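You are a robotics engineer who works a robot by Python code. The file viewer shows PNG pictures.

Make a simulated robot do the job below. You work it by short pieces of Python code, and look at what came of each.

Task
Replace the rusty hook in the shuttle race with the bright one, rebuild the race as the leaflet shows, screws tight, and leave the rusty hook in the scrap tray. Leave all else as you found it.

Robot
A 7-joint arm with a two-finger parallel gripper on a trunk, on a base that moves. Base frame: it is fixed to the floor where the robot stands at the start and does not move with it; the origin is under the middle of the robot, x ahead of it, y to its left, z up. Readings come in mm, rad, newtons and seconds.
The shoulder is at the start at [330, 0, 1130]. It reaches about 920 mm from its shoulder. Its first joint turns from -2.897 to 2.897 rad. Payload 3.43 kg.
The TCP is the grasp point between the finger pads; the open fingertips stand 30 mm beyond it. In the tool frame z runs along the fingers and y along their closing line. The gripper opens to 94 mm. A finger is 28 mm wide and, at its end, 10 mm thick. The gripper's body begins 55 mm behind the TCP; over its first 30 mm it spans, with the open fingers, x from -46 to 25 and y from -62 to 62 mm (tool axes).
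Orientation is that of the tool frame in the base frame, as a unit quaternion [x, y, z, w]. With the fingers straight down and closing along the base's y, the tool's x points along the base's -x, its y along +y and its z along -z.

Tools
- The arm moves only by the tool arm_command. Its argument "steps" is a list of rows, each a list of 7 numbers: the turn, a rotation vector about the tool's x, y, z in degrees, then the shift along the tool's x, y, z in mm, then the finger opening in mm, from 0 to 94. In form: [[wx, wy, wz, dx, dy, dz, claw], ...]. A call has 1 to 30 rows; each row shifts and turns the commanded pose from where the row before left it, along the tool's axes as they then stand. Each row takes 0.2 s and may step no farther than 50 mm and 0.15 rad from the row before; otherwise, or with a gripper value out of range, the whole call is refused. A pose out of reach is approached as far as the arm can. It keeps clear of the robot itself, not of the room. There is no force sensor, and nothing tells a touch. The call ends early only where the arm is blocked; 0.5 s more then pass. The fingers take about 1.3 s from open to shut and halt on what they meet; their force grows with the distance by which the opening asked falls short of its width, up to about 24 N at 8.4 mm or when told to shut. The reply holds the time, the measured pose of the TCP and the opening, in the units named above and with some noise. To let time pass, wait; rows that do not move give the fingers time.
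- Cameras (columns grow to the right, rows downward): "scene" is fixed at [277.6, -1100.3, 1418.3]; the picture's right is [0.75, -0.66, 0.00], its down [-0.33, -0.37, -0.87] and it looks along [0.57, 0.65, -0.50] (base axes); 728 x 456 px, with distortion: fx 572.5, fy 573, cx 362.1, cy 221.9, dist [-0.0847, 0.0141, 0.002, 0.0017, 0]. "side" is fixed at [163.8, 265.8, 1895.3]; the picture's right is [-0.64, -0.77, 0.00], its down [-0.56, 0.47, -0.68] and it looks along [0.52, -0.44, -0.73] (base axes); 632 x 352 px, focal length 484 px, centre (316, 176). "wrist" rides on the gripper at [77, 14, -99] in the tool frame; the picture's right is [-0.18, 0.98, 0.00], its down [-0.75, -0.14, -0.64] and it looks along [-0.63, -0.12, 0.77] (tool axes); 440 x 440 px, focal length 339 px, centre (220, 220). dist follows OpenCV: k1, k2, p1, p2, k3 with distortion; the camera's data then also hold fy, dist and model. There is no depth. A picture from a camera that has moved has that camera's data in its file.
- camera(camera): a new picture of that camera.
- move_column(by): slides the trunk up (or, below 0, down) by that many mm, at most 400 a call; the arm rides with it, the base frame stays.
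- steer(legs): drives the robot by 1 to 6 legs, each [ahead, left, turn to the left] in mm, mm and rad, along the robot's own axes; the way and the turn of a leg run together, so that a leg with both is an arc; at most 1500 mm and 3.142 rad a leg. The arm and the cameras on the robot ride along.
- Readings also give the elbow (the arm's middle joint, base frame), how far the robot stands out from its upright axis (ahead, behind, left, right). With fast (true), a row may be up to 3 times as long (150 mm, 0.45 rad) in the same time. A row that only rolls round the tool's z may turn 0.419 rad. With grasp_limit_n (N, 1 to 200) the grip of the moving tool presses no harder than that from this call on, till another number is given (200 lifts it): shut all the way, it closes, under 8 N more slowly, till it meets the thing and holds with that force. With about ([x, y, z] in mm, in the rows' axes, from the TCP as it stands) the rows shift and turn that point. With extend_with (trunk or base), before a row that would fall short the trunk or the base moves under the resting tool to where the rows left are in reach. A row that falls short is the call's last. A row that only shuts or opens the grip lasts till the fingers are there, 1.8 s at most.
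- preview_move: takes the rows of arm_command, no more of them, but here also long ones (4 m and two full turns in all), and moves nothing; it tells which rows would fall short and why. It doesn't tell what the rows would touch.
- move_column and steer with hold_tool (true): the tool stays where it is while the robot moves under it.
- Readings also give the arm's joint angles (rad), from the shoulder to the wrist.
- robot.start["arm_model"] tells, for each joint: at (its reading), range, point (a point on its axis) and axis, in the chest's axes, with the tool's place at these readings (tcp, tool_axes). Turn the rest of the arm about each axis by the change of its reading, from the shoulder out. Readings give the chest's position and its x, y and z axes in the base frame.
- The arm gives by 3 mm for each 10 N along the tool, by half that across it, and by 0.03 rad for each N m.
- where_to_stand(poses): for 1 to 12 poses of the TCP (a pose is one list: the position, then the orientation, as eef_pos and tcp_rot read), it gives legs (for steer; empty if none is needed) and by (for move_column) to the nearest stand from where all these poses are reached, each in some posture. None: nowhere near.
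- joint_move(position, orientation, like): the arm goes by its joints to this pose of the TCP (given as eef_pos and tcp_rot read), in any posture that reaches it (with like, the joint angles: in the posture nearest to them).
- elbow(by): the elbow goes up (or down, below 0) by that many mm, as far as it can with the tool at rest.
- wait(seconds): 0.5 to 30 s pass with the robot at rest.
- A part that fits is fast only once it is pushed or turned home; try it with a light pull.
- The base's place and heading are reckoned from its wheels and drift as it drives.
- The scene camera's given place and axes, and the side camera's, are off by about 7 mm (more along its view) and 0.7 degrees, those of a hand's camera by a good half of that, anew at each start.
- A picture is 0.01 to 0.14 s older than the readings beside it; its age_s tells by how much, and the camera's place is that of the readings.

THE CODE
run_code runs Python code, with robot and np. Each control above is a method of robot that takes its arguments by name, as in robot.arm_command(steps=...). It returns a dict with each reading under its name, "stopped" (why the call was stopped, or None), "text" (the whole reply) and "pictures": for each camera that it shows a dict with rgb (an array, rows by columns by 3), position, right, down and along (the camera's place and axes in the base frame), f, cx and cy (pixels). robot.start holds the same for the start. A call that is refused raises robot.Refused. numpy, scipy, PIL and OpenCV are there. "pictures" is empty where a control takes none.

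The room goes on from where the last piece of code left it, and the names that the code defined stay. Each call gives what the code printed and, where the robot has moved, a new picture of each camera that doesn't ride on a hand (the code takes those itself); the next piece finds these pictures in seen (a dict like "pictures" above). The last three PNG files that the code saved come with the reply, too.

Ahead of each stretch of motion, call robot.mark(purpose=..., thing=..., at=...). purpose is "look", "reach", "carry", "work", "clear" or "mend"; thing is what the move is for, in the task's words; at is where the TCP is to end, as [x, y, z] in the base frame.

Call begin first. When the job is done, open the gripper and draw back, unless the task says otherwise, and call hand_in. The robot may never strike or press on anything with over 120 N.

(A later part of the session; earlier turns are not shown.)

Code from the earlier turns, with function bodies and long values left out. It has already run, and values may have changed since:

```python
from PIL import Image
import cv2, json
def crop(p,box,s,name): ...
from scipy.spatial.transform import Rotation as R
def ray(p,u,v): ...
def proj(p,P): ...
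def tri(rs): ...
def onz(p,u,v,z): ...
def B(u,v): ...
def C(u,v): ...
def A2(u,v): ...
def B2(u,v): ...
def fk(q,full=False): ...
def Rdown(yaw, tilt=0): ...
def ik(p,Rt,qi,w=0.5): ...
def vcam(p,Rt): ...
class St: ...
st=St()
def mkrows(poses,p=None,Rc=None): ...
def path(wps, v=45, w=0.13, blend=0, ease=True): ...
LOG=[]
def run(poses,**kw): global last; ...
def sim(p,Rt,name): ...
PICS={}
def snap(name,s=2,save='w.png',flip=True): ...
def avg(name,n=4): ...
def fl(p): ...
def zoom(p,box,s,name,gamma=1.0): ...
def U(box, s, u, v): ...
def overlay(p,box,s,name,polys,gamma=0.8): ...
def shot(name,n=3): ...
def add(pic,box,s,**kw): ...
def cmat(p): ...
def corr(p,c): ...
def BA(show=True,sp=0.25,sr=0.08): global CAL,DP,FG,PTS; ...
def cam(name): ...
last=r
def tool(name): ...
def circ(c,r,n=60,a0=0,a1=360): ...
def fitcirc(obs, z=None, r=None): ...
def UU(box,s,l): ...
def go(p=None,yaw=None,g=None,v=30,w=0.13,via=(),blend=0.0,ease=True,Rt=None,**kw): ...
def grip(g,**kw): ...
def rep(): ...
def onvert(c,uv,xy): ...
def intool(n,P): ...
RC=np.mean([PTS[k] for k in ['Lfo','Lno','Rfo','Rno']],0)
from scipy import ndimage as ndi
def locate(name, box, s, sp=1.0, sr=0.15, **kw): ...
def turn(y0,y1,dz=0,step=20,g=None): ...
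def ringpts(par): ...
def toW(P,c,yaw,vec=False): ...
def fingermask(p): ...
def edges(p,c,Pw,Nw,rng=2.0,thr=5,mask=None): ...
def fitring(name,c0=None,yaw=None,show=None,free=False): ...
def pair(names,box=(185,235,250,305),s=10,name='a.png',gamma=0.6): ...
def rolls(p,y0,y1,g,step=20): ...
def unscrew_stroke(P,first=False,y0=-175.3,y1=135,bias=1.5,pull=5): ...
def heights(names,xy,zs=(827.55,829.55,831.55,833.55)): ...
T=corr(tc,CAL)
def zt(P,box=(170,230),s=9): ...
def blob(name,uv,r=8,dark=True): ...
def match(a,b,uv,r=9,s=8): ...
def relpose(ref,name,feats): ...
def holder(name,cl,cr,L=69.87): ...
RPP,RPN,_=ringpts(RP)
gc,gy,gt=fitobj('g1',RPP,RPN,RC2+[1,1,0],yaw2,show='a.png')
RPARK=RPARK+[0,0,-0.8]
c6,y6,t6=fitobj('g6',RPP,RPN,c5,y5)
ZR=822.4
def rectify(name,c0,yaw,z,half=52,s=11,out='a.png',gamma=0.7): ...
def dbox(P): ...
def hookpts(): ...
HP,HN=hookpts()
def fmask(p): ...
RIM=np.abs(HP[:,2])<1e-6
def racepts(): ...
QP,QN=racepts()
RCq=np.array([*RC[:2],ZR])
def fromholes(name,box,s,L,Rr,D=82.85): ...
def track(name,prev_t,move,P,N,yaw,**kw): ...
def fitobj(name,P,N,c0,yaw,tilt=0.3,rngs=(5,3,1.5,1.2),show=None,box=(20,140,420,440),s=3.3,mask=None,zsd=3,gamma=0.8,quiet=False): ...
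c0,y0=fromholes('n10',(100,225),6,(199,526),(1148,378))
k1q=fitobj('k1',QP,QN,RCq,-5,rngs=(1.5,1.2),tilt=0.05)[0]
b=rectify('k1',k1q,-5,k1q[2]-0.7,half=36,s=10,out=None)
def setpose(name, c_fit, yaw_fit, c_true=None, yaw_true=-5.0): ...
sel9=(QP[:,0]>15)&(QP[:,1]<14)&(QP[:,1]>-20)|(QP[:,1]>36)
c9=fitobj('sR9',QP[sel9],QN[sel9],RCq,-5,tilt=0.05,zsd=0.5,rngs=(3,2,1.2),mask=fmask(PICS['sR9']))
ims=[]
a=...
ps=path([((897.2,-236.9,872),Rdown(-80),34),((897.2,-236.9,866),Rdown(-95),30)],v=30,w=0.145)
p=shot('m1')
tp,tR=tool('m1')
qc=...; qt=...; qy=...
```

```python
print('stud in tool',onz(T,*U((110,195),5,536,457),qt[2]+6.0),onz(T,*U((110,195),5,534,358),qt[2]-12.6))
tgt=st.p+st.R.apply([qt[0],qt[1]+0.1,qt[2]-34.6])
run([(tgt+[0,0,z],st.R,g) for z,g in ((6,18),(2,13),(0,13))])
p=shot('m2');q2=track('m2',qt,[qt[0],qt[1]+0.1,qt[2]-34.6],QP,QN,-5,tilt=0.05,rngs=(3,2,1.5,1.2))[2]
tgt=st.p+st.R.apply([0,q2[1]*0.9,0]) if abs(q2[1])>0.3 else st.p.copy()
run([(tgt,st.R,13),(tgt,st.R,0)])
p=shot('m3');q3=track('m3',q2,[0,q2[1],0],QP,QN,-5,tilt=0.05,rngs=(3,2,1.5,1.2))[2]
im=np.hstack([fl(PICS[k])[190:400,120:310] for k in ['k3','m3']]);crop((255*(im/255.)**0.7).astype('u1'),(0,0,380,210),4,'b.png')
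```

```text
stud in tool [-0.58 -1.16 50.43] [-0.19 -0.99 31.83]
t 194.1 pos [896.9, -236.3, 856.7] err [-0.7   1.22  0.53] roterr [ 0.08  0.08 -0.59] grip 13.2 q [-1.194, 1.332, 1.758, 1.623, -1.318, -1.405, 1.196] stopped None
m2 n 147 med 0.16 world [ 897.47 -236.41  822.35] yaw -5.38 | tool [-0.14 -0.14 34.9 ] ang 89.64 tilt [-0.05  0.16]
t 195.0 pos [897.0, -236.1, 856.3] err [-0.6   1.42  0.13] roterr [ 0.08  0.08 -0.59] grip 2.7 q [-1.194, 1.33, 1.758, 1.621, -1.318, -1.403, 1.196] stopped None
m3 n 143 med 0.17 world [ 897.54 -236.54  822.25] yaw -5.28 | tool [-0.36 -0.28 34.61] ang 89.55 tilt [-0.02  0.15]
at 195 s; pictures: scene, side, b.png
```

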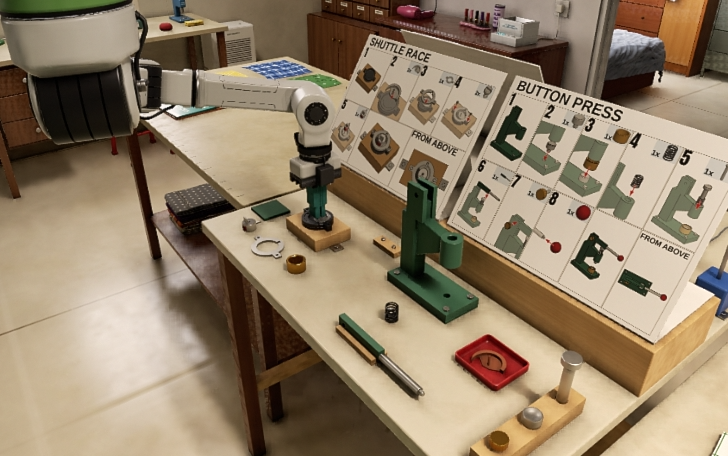

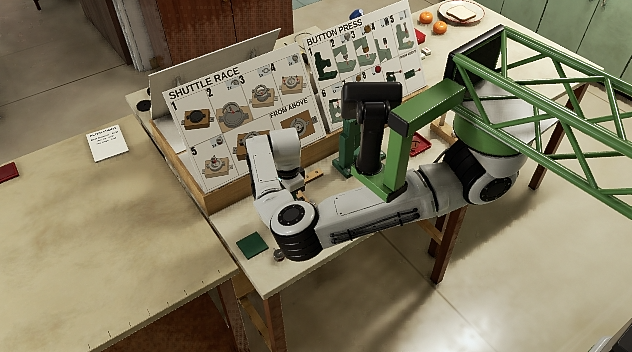

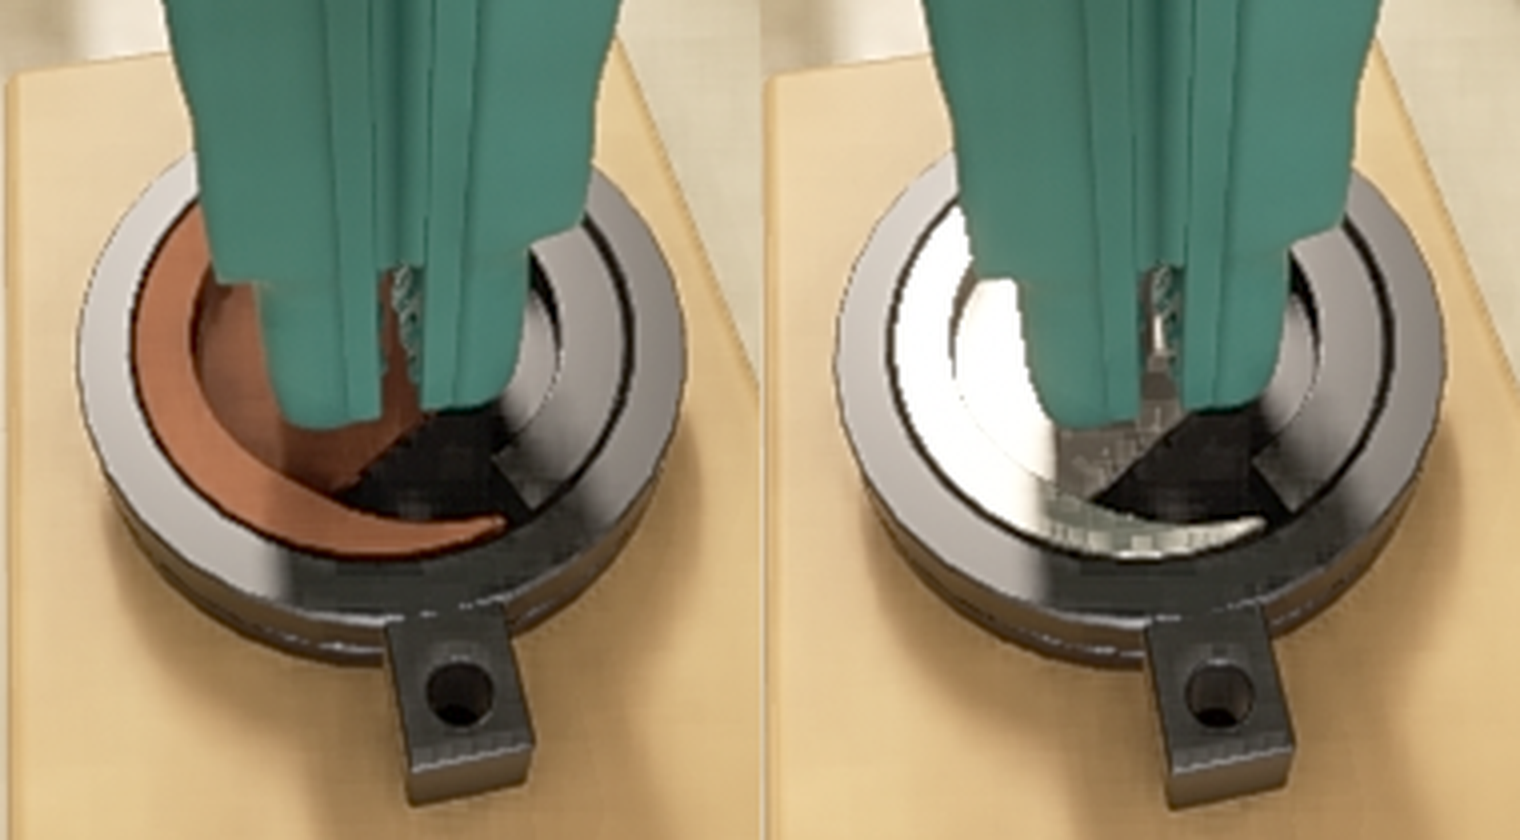

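```python
robot.mark(purpose="clear",thing="bright hook",at=(st.p+[0,0,28]).round().tolist())
grip(14);P=st.p.copy()
run([(P+[0,0,z],st.R,g) for z,g in ((6,20),(17,40),(28,60))])
p=shot('m4');zoom(p,(110,215,320,400),4,'b.png',0.9)
tgt=RPARK+[0,-1,16]
robot.mark(purpose="reach",thing="ring",at=(tgt-[0,0,15]).round().tolist())
run(path([((815,-219,880),st.R,78),(tgt+[0,0,25],st.R,80),(tgt,st.R,80)],v=32,blend=0.7))
p=shot('g7');c7,y7,t7=fitobj('g7',RPP,RPN,c6,y6,tilt=0.1,mask=fmask(p),rngs=(7,4,2,1.2),show='a.png')
```

```text
t 195.8 pos [897.2, -236.0, 856.9] err [-0.4   1.52  0.73] roterr [-0.08  0.08 -0.59] grip 13.8 q [-1.194, 1.332, 1.756, 1.621, -1.318, -1.405, 1.197] stopped None
t 196.8 pos [897.6, -236.8, 884.3] err [0.   0.72 0.13] roterr [ 0.    0.   -0.59] grip 60.0 q [-1.197, 1.388, 1.733, 1.656, -1.37, -1.429, 1.178] stopped None
t 198.5 pos [784.4, -212.4, 826.1] err [-0.6  0.6  1.3] roterr [ 0.08 -0.08 -0.59] grip 79.4 q [-1.492, 1.325, 1.906, 1.918, -1.215, -1.351, 1.161] stopped None
g7 n 30 med 0.37 world [ 782.65 -213.18  780.96] yaw -6.77 | tool [-2.3  -1.43 46.57] ang 91.11 tilt [-0.14 -0.15]
at 198 s; pictures: scene, side, b.png, a.png
```

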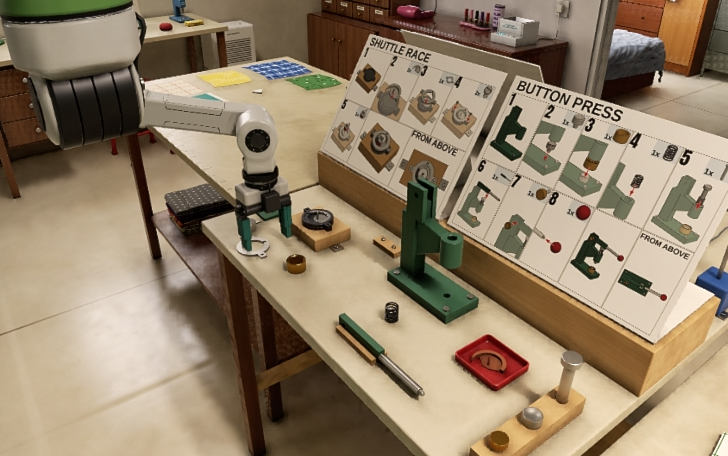

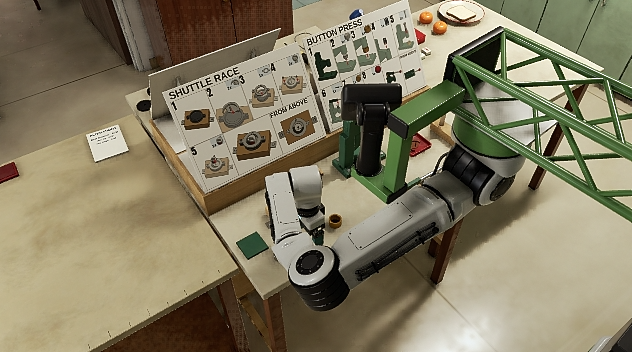

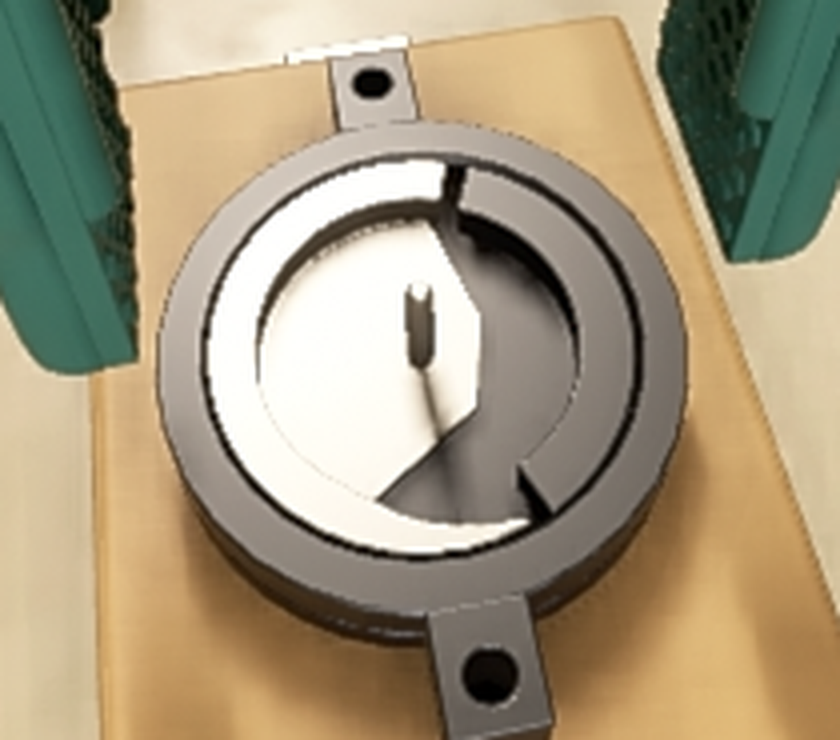

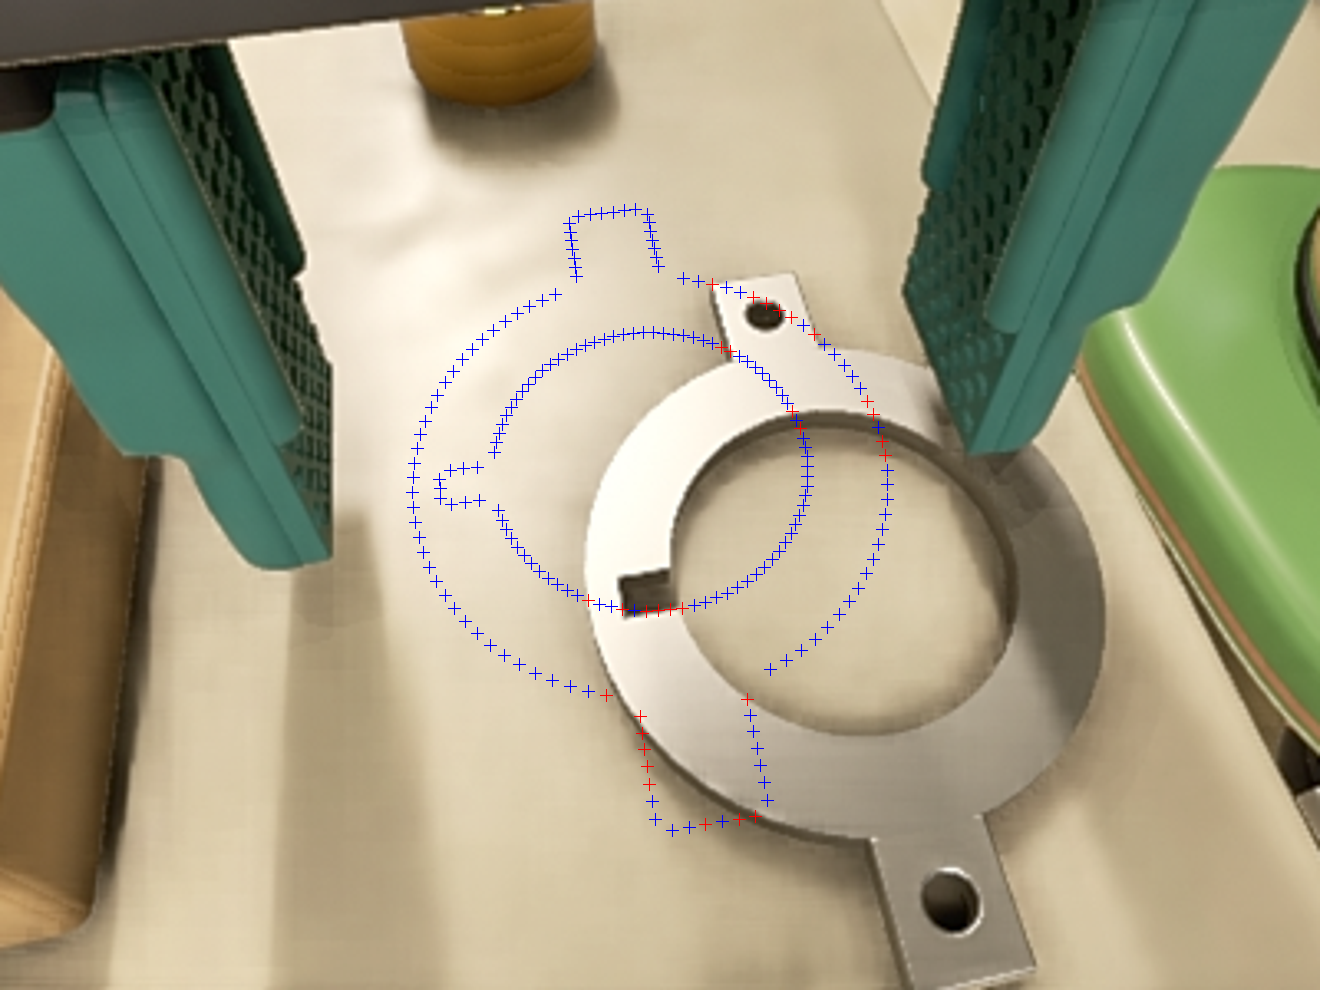

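```python
print(last['text'])
c0,y0=fromholes('g7',(20,140),3.3,(951,902),(765,315))
c7,y7,t7=fitobj('g7',RPP,RPN,c0,y0,tilt=3,mask=fmask(p),rngs=(4,2,1.2,1.2),show='a.png')
print(c6,y6)
crop(robot.camera(camera='scene')['pictures']['scene'],(205,190,315,290),10,'b.png')
for a in LOG[-4:]: print(a[0],a[2]['eef_pos'],a[2]['time_s'],a[2].get('chest position'))
st0=St();sp,sR,sg=st.p,st.R,st.g
st.p,st.R,st.g=LOG[-2][0],LOG[-2][1],60
for a in path([((815,-219,880),st.R,78),(tgt+[0,0,25],st.R,80),(tgt,st.R,80)],v=32,blend=0.7): print(a[0],a[2])
st.p,st.R,st.g=sp,sR,sg
```

```text
time_s: 198.5
eef_pos: [784.4, -212.4, 826.1]
tcp_rot: [0.741, 0.672, 0.001, 0.0]
gripper_width: 79.4
joint angles: [-1.492, 1.325, 1.906, 1.918, -1.215, -1.351, 1.161]
elbow: [521.7, -32.0, 1115.9]
joints allow a turn about the tool's z of: [1.047, -4.538]
trunk travel left (down, up): [-415.0, 195.0]
robot x, y, heading: [127.3, -383.8, -0.002]
stands out: [738.0, 450.0, 429.0, 307.0]
chest position: [458.0, -383.9, 1218.1]
chest axes: [[1.0, -0.0011, -0.0002], [0.0011, 1.0, -0.0001], [0.0002, 0.0001, 1.0]]
holes [ 19.07 -23.71  42.72]
g7 n 191 med 0.21 world [ 762.47 -189.83  784.47] yaw -4.73 | tool [ 18.96 -23.81  43.05] ang 89.07 tilt [-0.46  0.02]
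[ 784.92 -212.3   784.09] -5.156217221240337
[ 897.6  -237.52  856.17] [897.0, -236.1, 856.3] 195.0 [456.6, -385.6, 1220.9]
[ 897.6  -237.52  856.17] [897.2, -236.0, 856.9] 195.8 [456.6, -385.6, 1220.9]
[ 897.6  -237.52  884.17] [897.6, -236.8, 884.3] 196.8 [458.1, -384.0, 1218.3]
[ 785.  -213.   824.8] [784.4, -212.4, 826.1] 198.5 [458.0, -383.9, 1218.1]
[ 882.71 -234.18  883.42] 63.2440347197464
[ 852.94 -227.5   881.92] 69.7321041592392
[ 823.94 -221.05  878.58] 76.220173598732
[ 799.66 -215.93  864.36] 79.0313193211323
[ 785.56 -213.11  839.83] 80.0
[ 785.  -213.   824.8] 80.0
at 198 s; pictures: a.png, b.png
```

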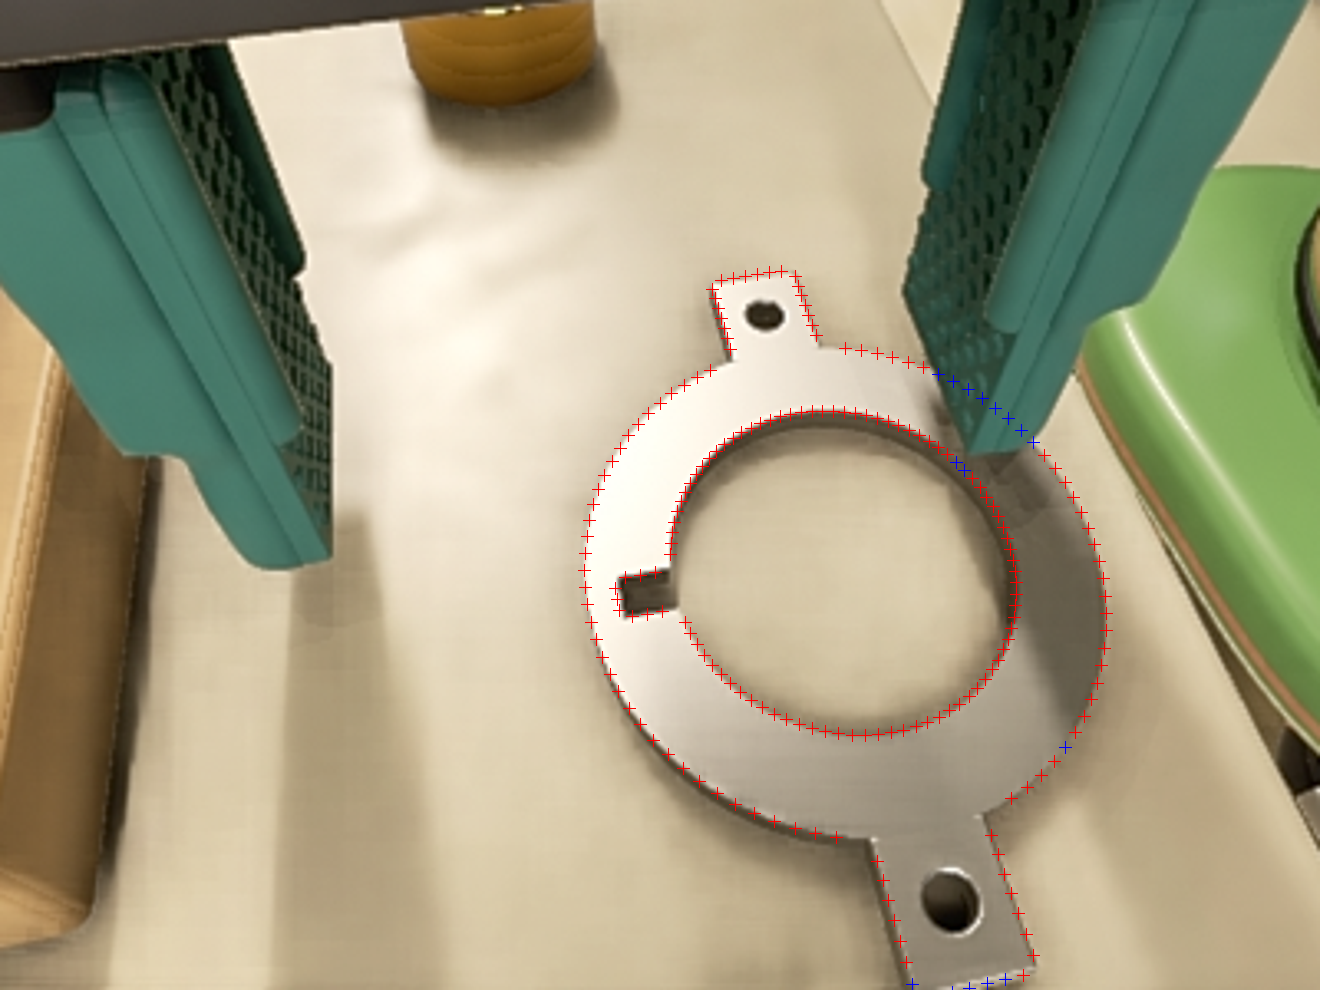

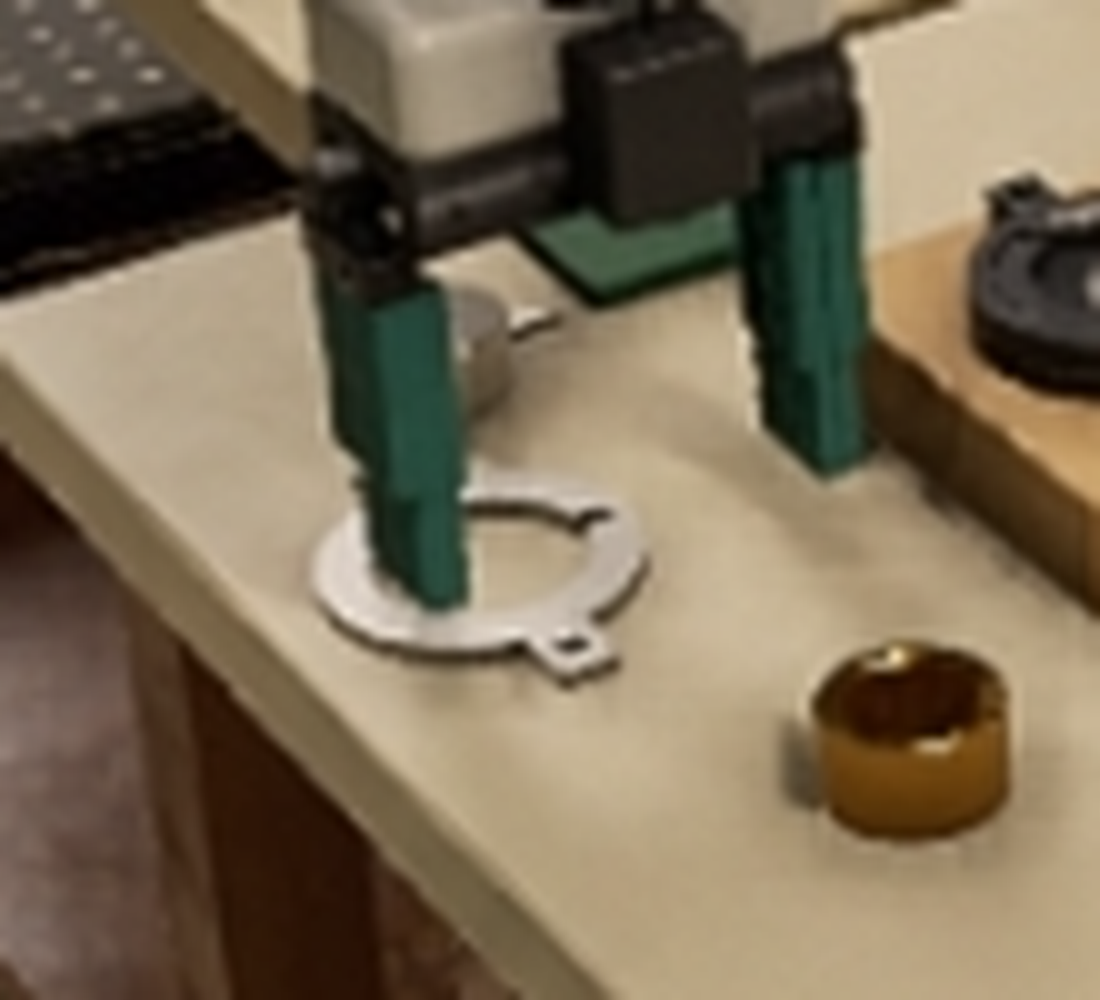

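```python
tgt=st.p+st.R.apply([t7[0],t7[1],0]);print(tgt)
robot.mark(purpose="reach",thing="ring",at=(tgt-[0,0,15.6]).round().tolist())
run([(st.p+(tgt-st.p)*s+[0,0,z],Rdown(-94.3),80) for s,z in ((0.3,0),(0.75,-1),(1,-3),(1,-6))])
p=shot('g8');c8,y8,t8=track('g8',t7,[t7[0],t7[1],6],RPP,RPN,y7,tilt=0.1,rngs=(5,3,2,1.2),show='a.png')
```

```text
[ 762.93 -192.04  824.8 ]
t 199.7 pos [762.3, -191.4, 821.2] err [-0.63  0.64  2.4 ] roterr [ 0.08  0.08 -0.48] grip 79.4 q [-1.574, 1.333, 1.936, 1.937, -1.206, -1.328, 1.203] stopped None
g8 n 208 med 0.2 world [ 763.3  -189.68  783.7 ] yaw -4.86 | tool [ 0.54  0.41 37.23] ang 89.89 tilt [-0.15  0.05]
at 200 s; pictures: scene, side, a.png
```

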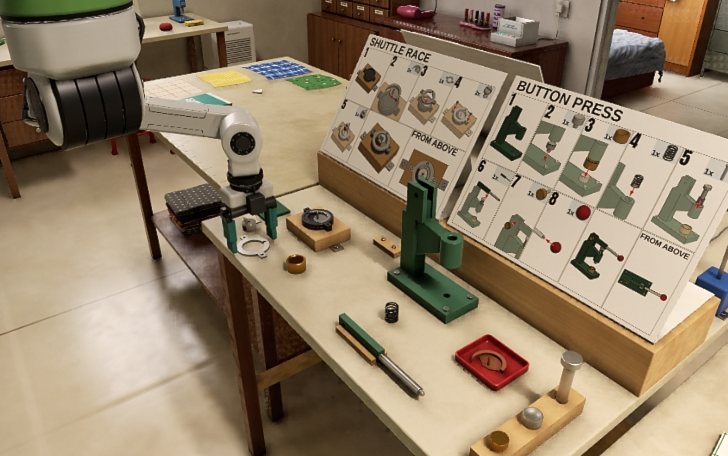

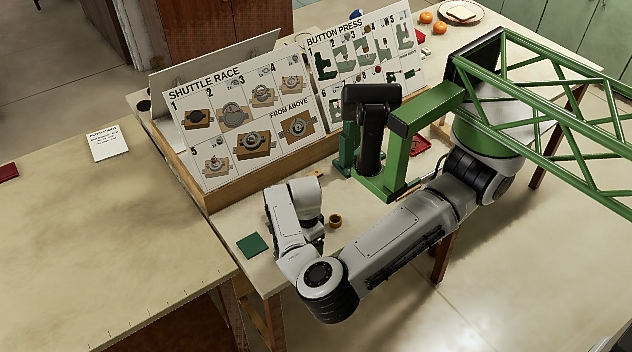

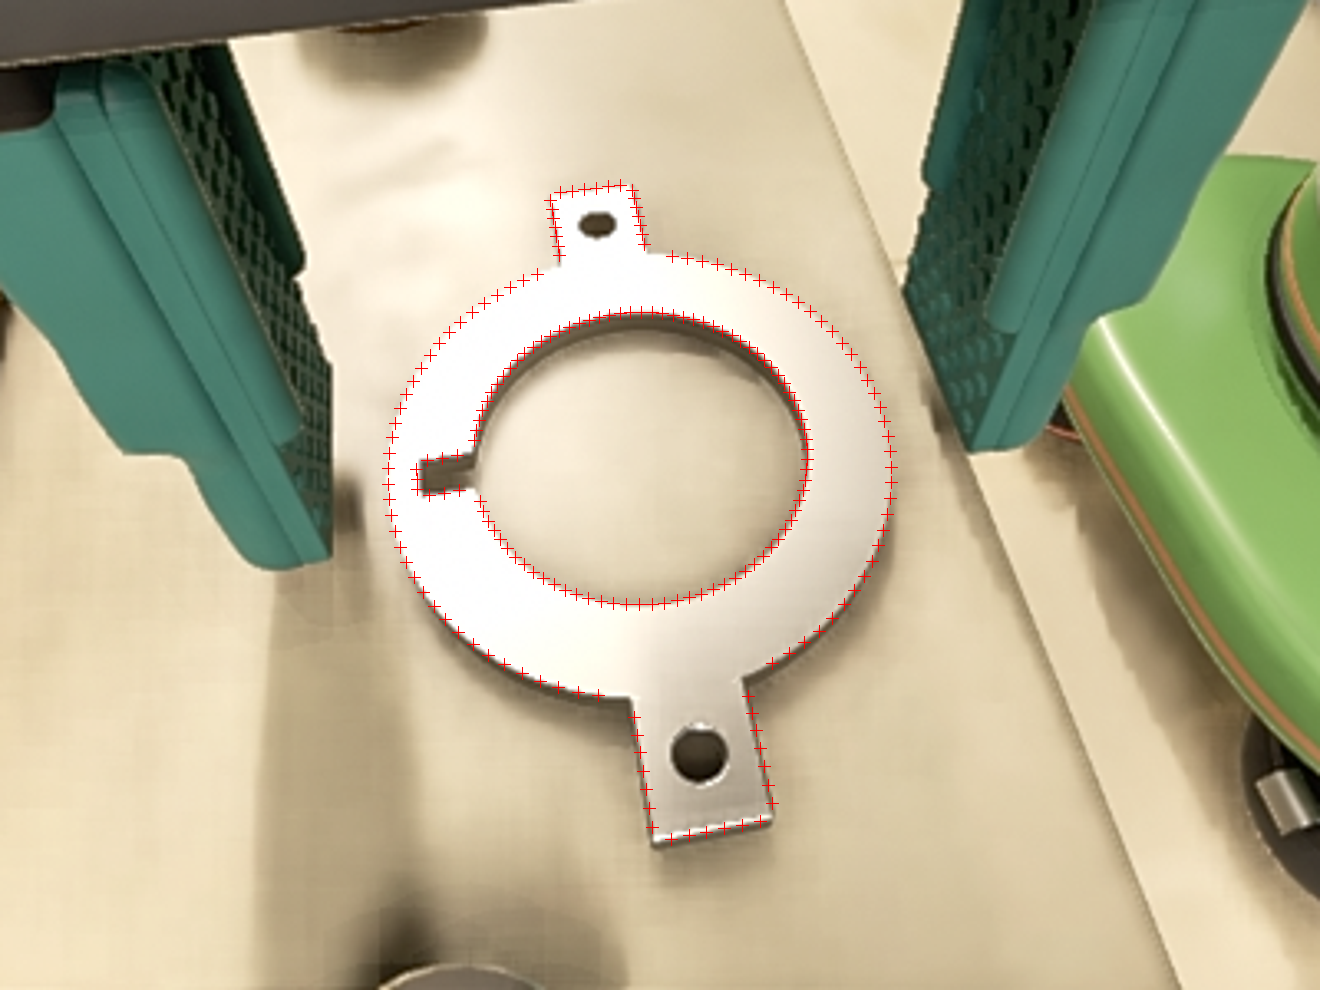

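```python
tgt=st.p+st.R.apply([t8[0],t8[1],t8[2]-27.5])
run([(tgt+[0,0,z],st.R,g) for z,g in ((5,78),(1.5,76),(0,76))]+[(tgt,st.R,58)])
p=shot('g9');c9,y9,t9=fitobj('g9',RPP,RPN,c8,y8,tilt=0.1,mask=fmask(p),rngs=(5,3,2,1.2))
if 65<last['gripper_width']<69:
    robot.mark(purpose="carry",thing="ring",at=[898,-237,854])
    YR=-94.3+(-5-y9);print(YR)
    over=np.array([897.3,-237.2,868])
    ps=[(tgt+[0,0,3],st.R,58)]+path([(tgt+[0,0,35],st.R,58),(tgt+[25,-9,72],st.R,58),(over+[-12,4,16],Rdown(YR),58),(over,Rdown(YR),58)],v=28,blend=0.6)
    run(ps)
    p=shot('g10');tp,tR=tool('g10');c10,y10,t10=fitobj('g10',RPP,RPN,tp+tR.apply(t9),-5,tilt=0.3,mask=fmask(p),rngs=(3,2,1.2));zoom(p,(70,160,370,440),4.5,'a.png',0.8)
```

```text
t 201.1 pos [764.9, -190.4, 810.3] err [1.52 1.13 1.23] roterr [ 0.08  0.08 -0.48] grip 67.5 q [-1.566, 1.325, 1.957, 1.911, -1.196, -1.306, 1.208] stopped None
g9 n 199 med 0.2 world [ 765.95 -190.83  784.13] yaw -4.87 | tool [-0.25  0.02 26.48] ang 89.98 tilt [-0.14  0.08]
-94.43339714805933
t 203.6 pos [896.6, -237.6, 868.2] err [-0.7 -0.4  0.2] roterr [ 0.08  0.08 -0.35] grip 67.4 q [-1.196, 1.358, 1.749, 1.644, -1.34, -1.414, 1.168] stopped None
g10 n 205 med 0.17 world [ 896.45 -238.04  843.72] yaw -5.03 | tool [-0.38  0.01 26.7 ] ang 90.08 tilt [-0.31  0.07]
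at 204 s; pictures: scene, side, a.png
```

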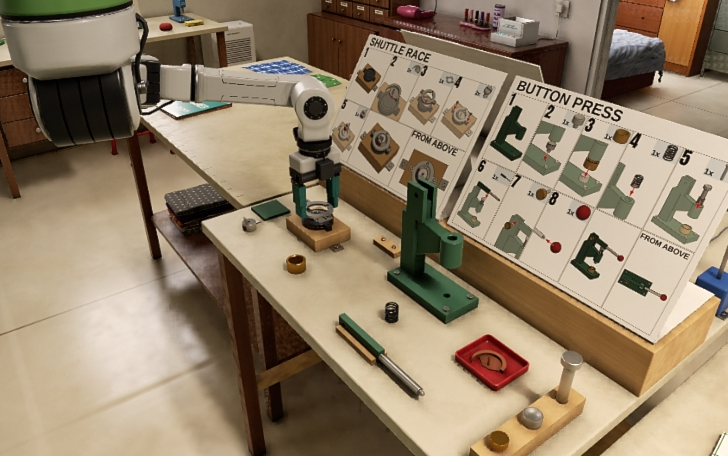

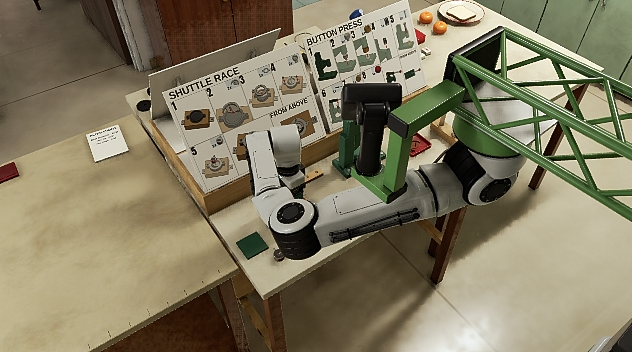

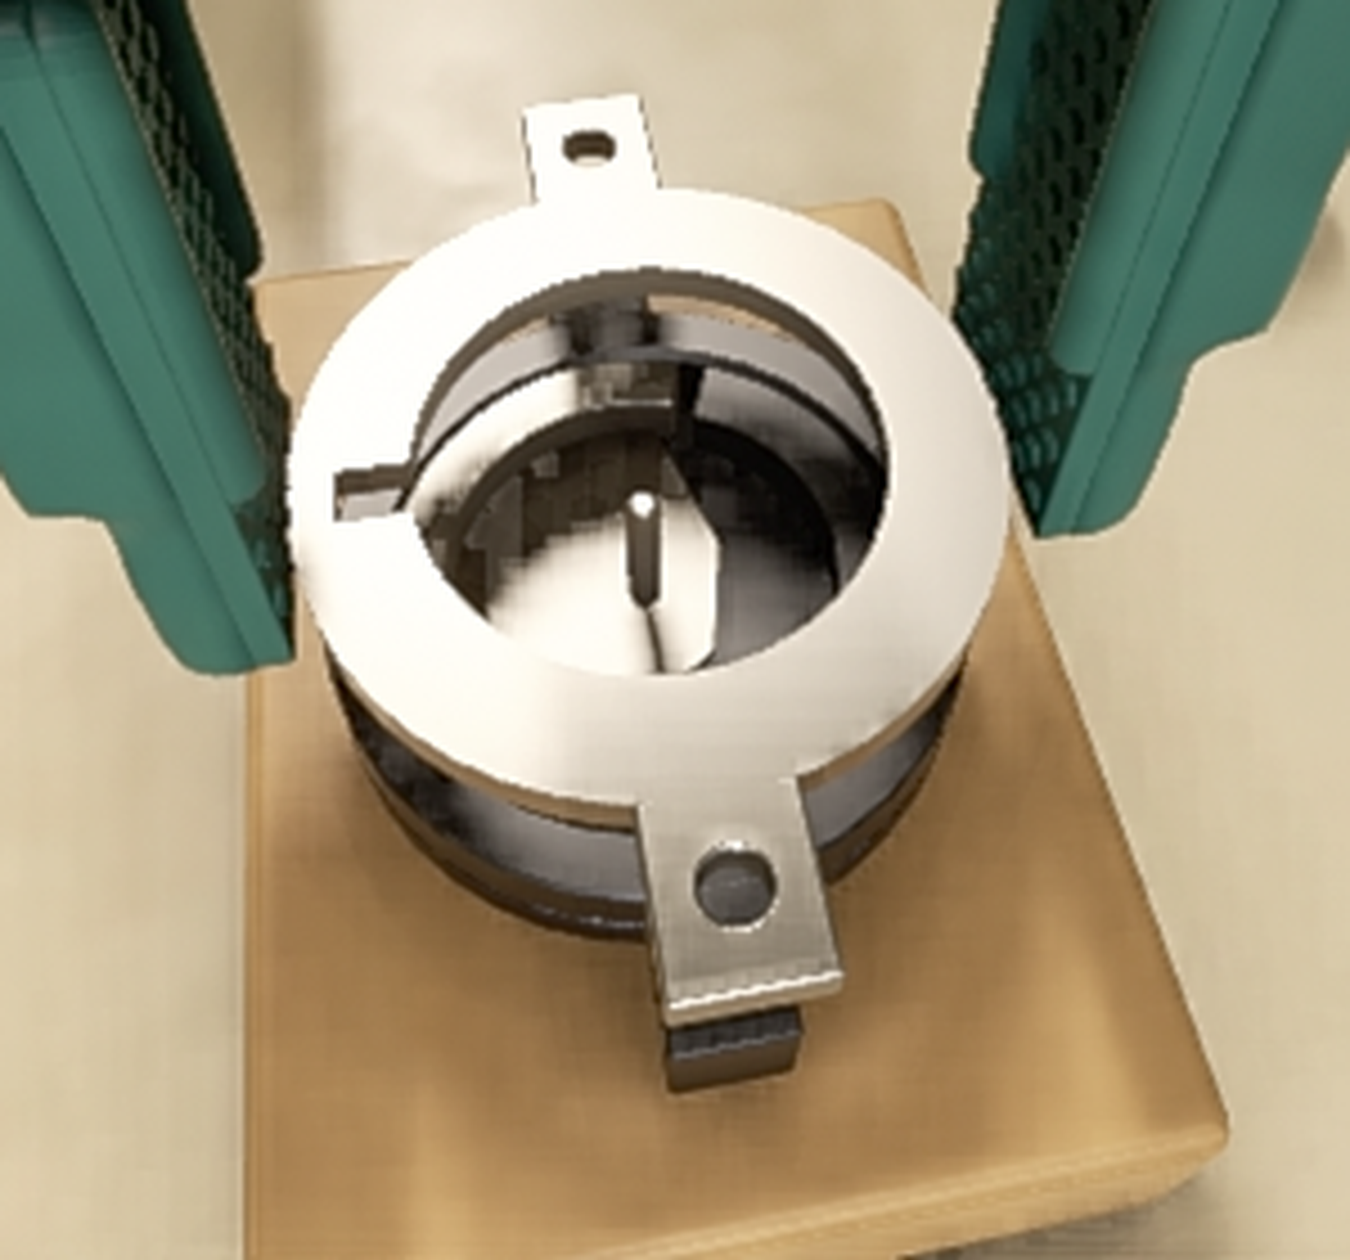

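```python
p1=PICS['m1'];q1=fitobj('m1',QP,QN,np.array([897.23,-237.28,823.28]),-4.91,tilt=0.05,mask=fmask(p1),rngs=(1.5,1.2));setpose('m1',q1[0],q1[1])
def blockmodel(ref):
    c=cam(ref);P=[];N=[];zb=807.0-ZR
    for y in np.linspace(-55,55,23):
        for e in (1,-1): P.append([e*45.0,y,zb]);N.append([e,0,0])
    for x in np.linspace(-40,40,17): P.append([x,-60,zb]);N.append([0,-1,0]);P.append([x,60,zb]);N.append([0,1,0])
    P=np.array(P);N=np.array(N,float);Rz=R.from_euler('z',-5,degrees=True);return P,N,Rz
P,N,Rz=blockmodel('m1')
im=rectify('m1',RCq,-5,807,half=75,s=7,out='a.png')
zoom(PICS['m1'],(70,160,370,440),3,'b.png',0.8)
```

```text
m1 n 165 med 0.2 world [ 897.23 -237.27  823.29] yaw -4.9 | tool [-0.58  0.35 44.42] ang 89.63 tilt [-0.11  0.07]
at 204 s; pictures: a.png, b.png
```

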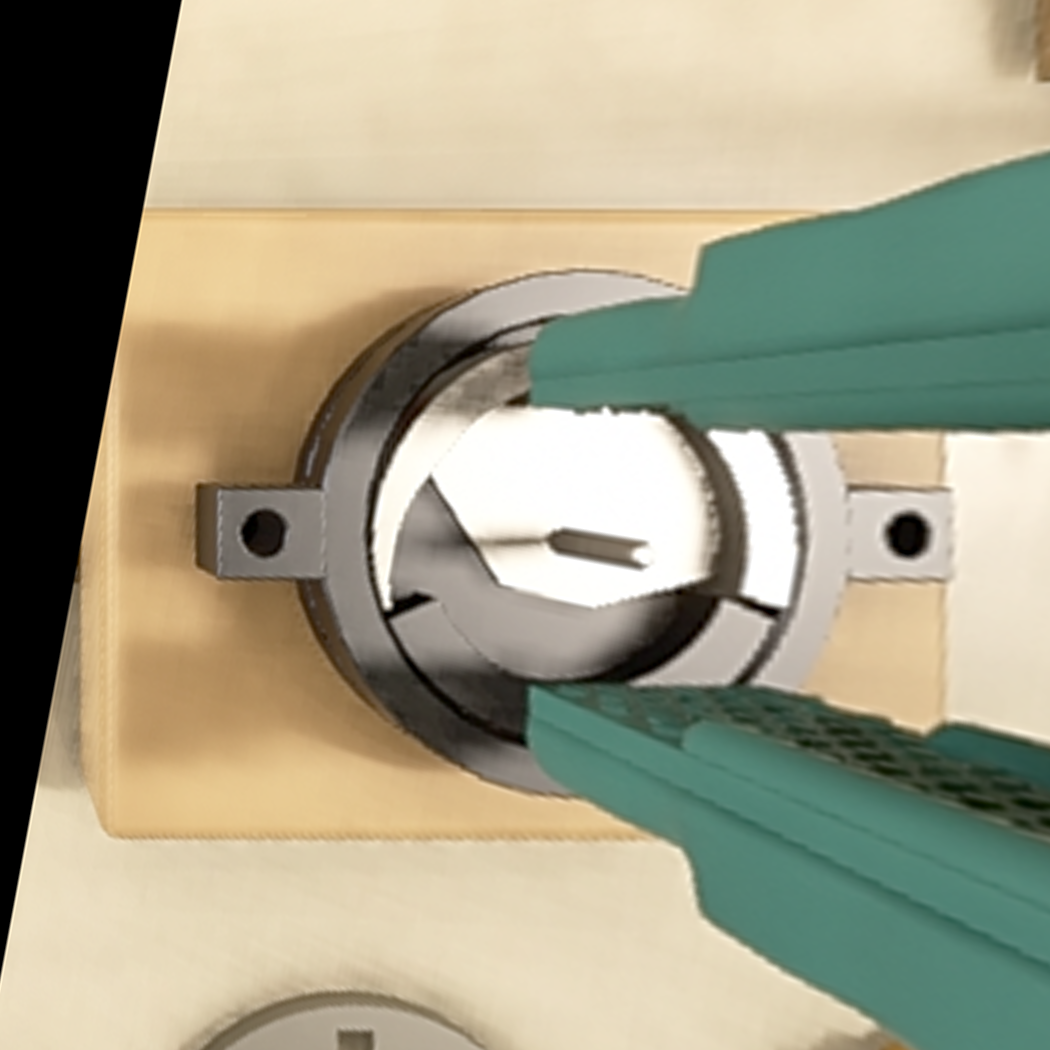

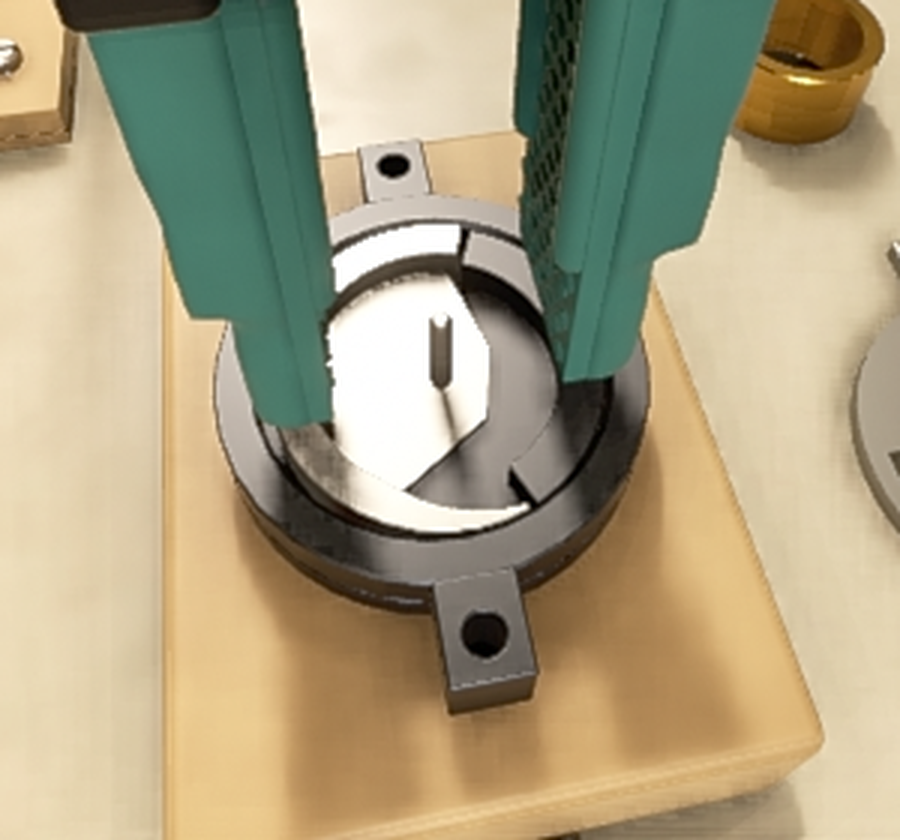

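```python
def mkblock():
    P=[];N=[];K=[];zb=807.0-ZR
    for y in np.linspace(-55,55,23):
        P.append([45,y,zb]);N.append([1,0,0]);K.append(0);P.append([-45,y,zb]);N.append([-1,0,0]);K.append(1)
    for x in np.linspace(-41,41,30): P.append([x,-60,zb]);N.append([0,-1,0]);K.append(2)
    for x in np.linspace(-4,4,9): P.append([x,47.2,808-ZR]);N.append([0,1,0]);K.append(3)
    return np.array(P,float),np.array(N,float),np.array(K)
BP,BN,BK=mkblock();offs=[]
for n,g0 in [('m1',None),('m4',None),('m3',None),('k3',None)]:
    tp,tR=tool(n);z0={'m1':44.4,'m4':62.6,'m3':34.6,'k3':34.6}[n]
    q=fitobj(n,QP,QN,tp+tR.apply([-0.3,0,z0]),-5,tilt=0.05,mask=fmask(PICS[n]),rngs=(4,2,1.5,1.2));setpose(n,q[0],q[1])
    W=Rz.apply(BP)+RCq;e,nn=edges(PICS[n],cam(n),W,Rz.apply(BN),2.0,mask=fmask(PICS[n]));o=[]
    for k in range(4):
        d=[(onz(cam(n),*e[i],W[i,2])-W[i])@Rz.apply(BN[i]) for i in np.where((BK==k)&~np.isnan(e[:,0]))[0]];o.append(np.median(d))
    offs.append(o);print(np.array(o))
BP2=BP+BN*np.median(offs,0)[BK][:,None]
def ringmask(name,t):
    m=np.zeros((440,440),'u1');Pp=np.c_[circ([0,0,0],35.5)]
    for dz in (0,5.5):
        cv2.fillPoly(m,[np.round(proj(T,Pp+t+[0,0,dz])).astype('i4')],1)
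        cv2.fillPoly(m,[np.round(proj(T,np.array([[50,7.5,0],[50,-7.5,0],[-50,-7.5,0],[-50,7.5,0]])+t+[0,0,dz])).astype('i4')],1)
    return ndi.binary_dilation(m,iterations=2)|fmask(PICS[name])
tp,tR=tool('g10')
bq=fitobj('g10',BP2,BN,tp+tR.apply([0,0,47]),-5,tilt=0.05,mask=ringmask('g10',t10),rngs=(5,3,1.5,1.2),show='a.png',box=(70,160,370,440),s=4.5)
```

```text
m1 n 166 med 0.19 world [ 898.06 -236.38  822.4 ] yaw -5.01 | tool [-0.58  0.34 44.42] ang 89.63 tilt [-0.11  0.07]
[0.21 0.1  0.25 0.08]
m4 n 220 med 0.28 world [ 897.33 -237.83  821.89] yaw -5.1 | tool [-1.28 -0.74 64.73] ang 89.46 tilt [-0.1   0.13]
[0.81 0.23 0.67 0.54]
m3 n 139 med 0.38 world [ 896.97 -237.34  820.83] yaw -5.78 | tool [-1.22 -0.77 36.03] ang 90.04 tilt [-0.02  0.14]
[0.47 0.22 0.33 0.59]
k3 n 144 med 0.15 world [ 897.93 -236.96  823.09] yaw -5.09 | tool [-0.62 -0.46 34.82] ang 89.59 tilt [-0.26  0.02]
[0.23 0.15 0.24 0.04]
g10 n 44 med 0.03 world [ 897.02 -237.27  823.25] yaw -5.05 | tool [ 0.37  0.54 47.16] ang 90.09 tilt [-0.2   0.08]
at 204 s; pictures: a.png
```

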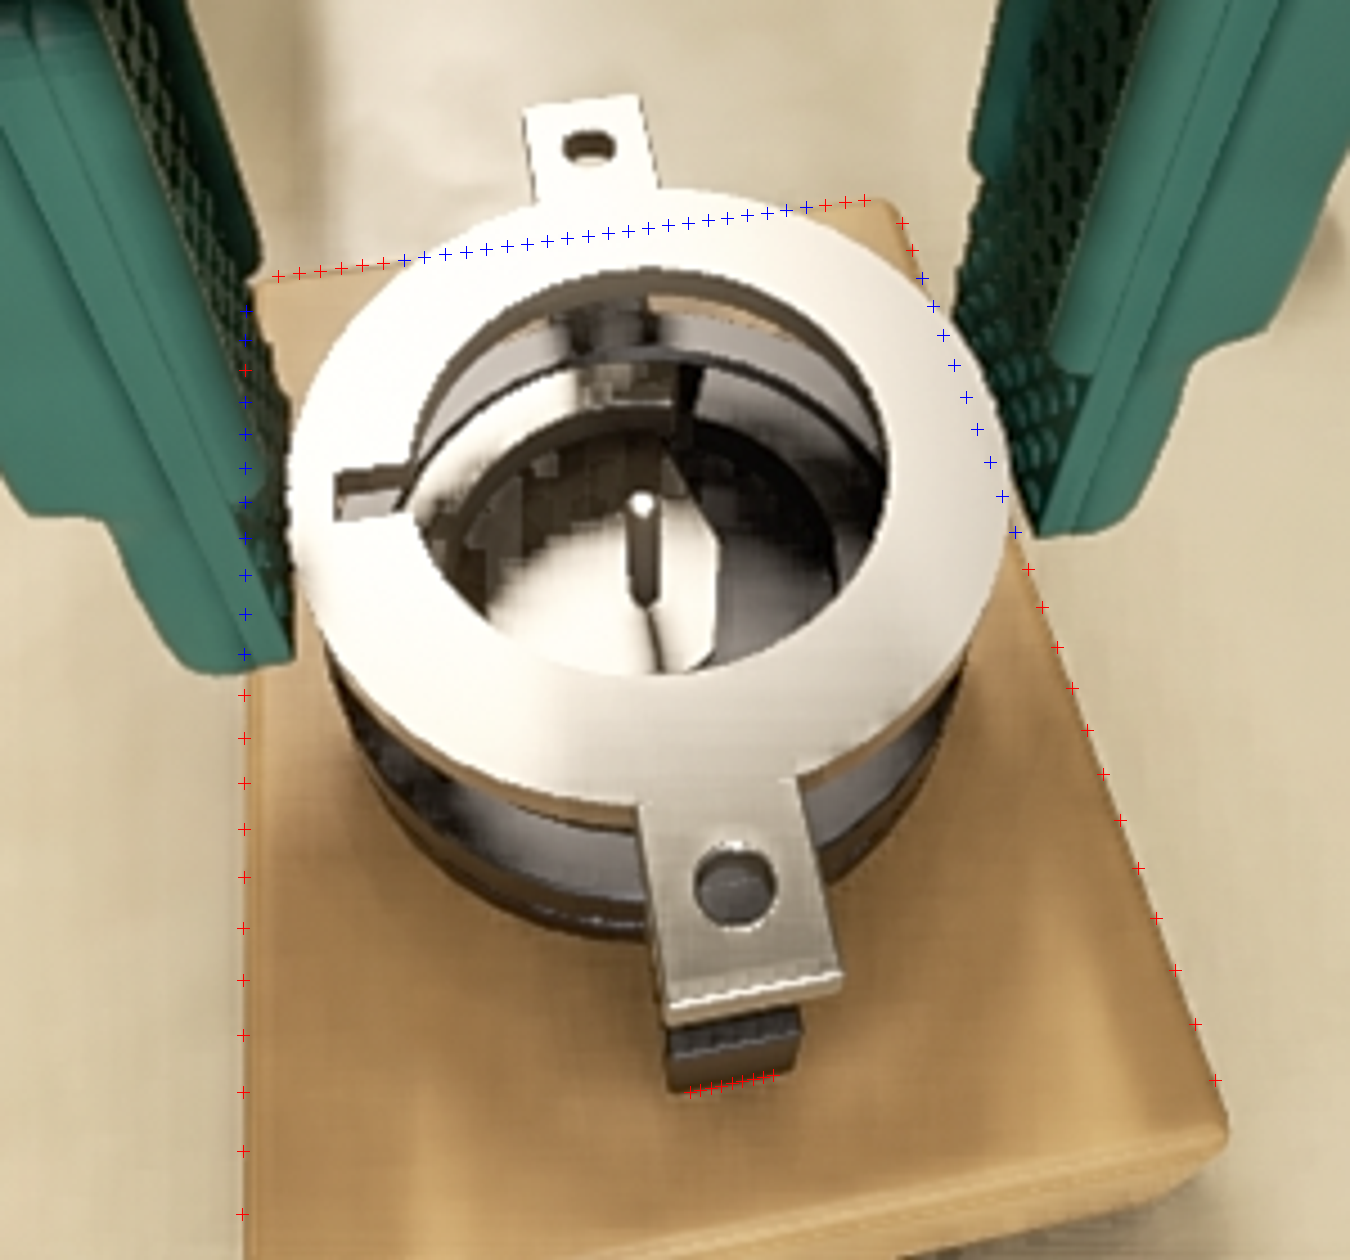

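```python
BP2=BP+BN*np.array([0.22,0.12,0.245,0.06])[BK][:,None]
for n in ['r3','case_in','case_up','r2']:
    a=fitobj(n,RPP,RPN,RC,-5,tilt=0.05,mask=fmask(PICS[n]),rngs=(2,1.5,1.2),quiet=True)
    b=fitobj(n,BP2,BN,RCq,-5,tilt=0.05,mask=ringmask(n,a[2]),rngs=(3,1.5,1.2),quiet=True);print(n,'block-ring in tool',b[2]-a[2],b[1]-a[1])
bq=fitobj('g10',BP2,BN,bq[0],-5,tilt=0.05,mask=ringmask('g10',t10),rngs=(2,1.5,1.2))
d=bq[2]-t10;print(d)
mv=np.array([d[0],d[1],d[2]-5.15-2.2])
tgt=st.p+st.R.apply(mv)
run([(tgt+[0,0,z],st.R,58) for z in (8,3,0)])
p=shot('g11');tp,tR=tool('g11');c11,y11,t11=fitobj('g11',RPP,RPN,tp+tR.apply(t10),-5,tilt=0.1,mask=fmask(p),rngs=(2,1.2))
bq=fitobj('g11',BP2,BN,tp+tR.apply(bq[2]-mv),-5,tilt=0.05,mask=ringmask('g11',t11),rngs=(4,2,1.5,1.2),show='a.png',box=(70,160,370,440),s=4.5);print(bq[2]-t11,bq[1]-y11)
```

```text
r3 block-ring in tool [ 0.07 -0.07  5.31] 0.20151170099683124
case_in block-ring in tool [ 0.06 -0.1   5.37] 0.0330232387238647
case_up block-ring in tool [-0.06 -0.06  5.31] 0.10460301952810447
r2 block-ring in tool [-0.44 -0.    5.36] 0.0792203358955268
g10 n 44 med 0.03 world [ 897.11 -236.96  823.63] yaw -5.04 | tool [ 0.69  0.61 46.79] ang 90.08 tilt [-0.21  0.08]
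[ 1.06  0.6  20.09]
t 204.7 pos [898.0, -238.1, 856.7] err [ 0.02 -1.91  1.44] roterr [ 0.08  0.08 -0.35] grip 67.4 q [-1.194, 1.339, 1.759, 1.623, -1.325, -1.4, 1.18] stopped None
g11 n 196 med 0.19 world [ 898.03 -236.15  830.6 ] yaw -4.97 | tool [-0.31  0.02 26.59] ang 90.09 tilt [-0.18  0.08]
g11 n 54 med 0.1 world [ 897.3  -236.8   822.89] yaw -4.99 | tool [-1.04 -0.64 34.29] ang 90.12 tilt [-0.14  0.03]
[-0.73 -0.66  7.7 ] -0.02576289996332015
at 205 s; pictures: scene, side, a.png
```

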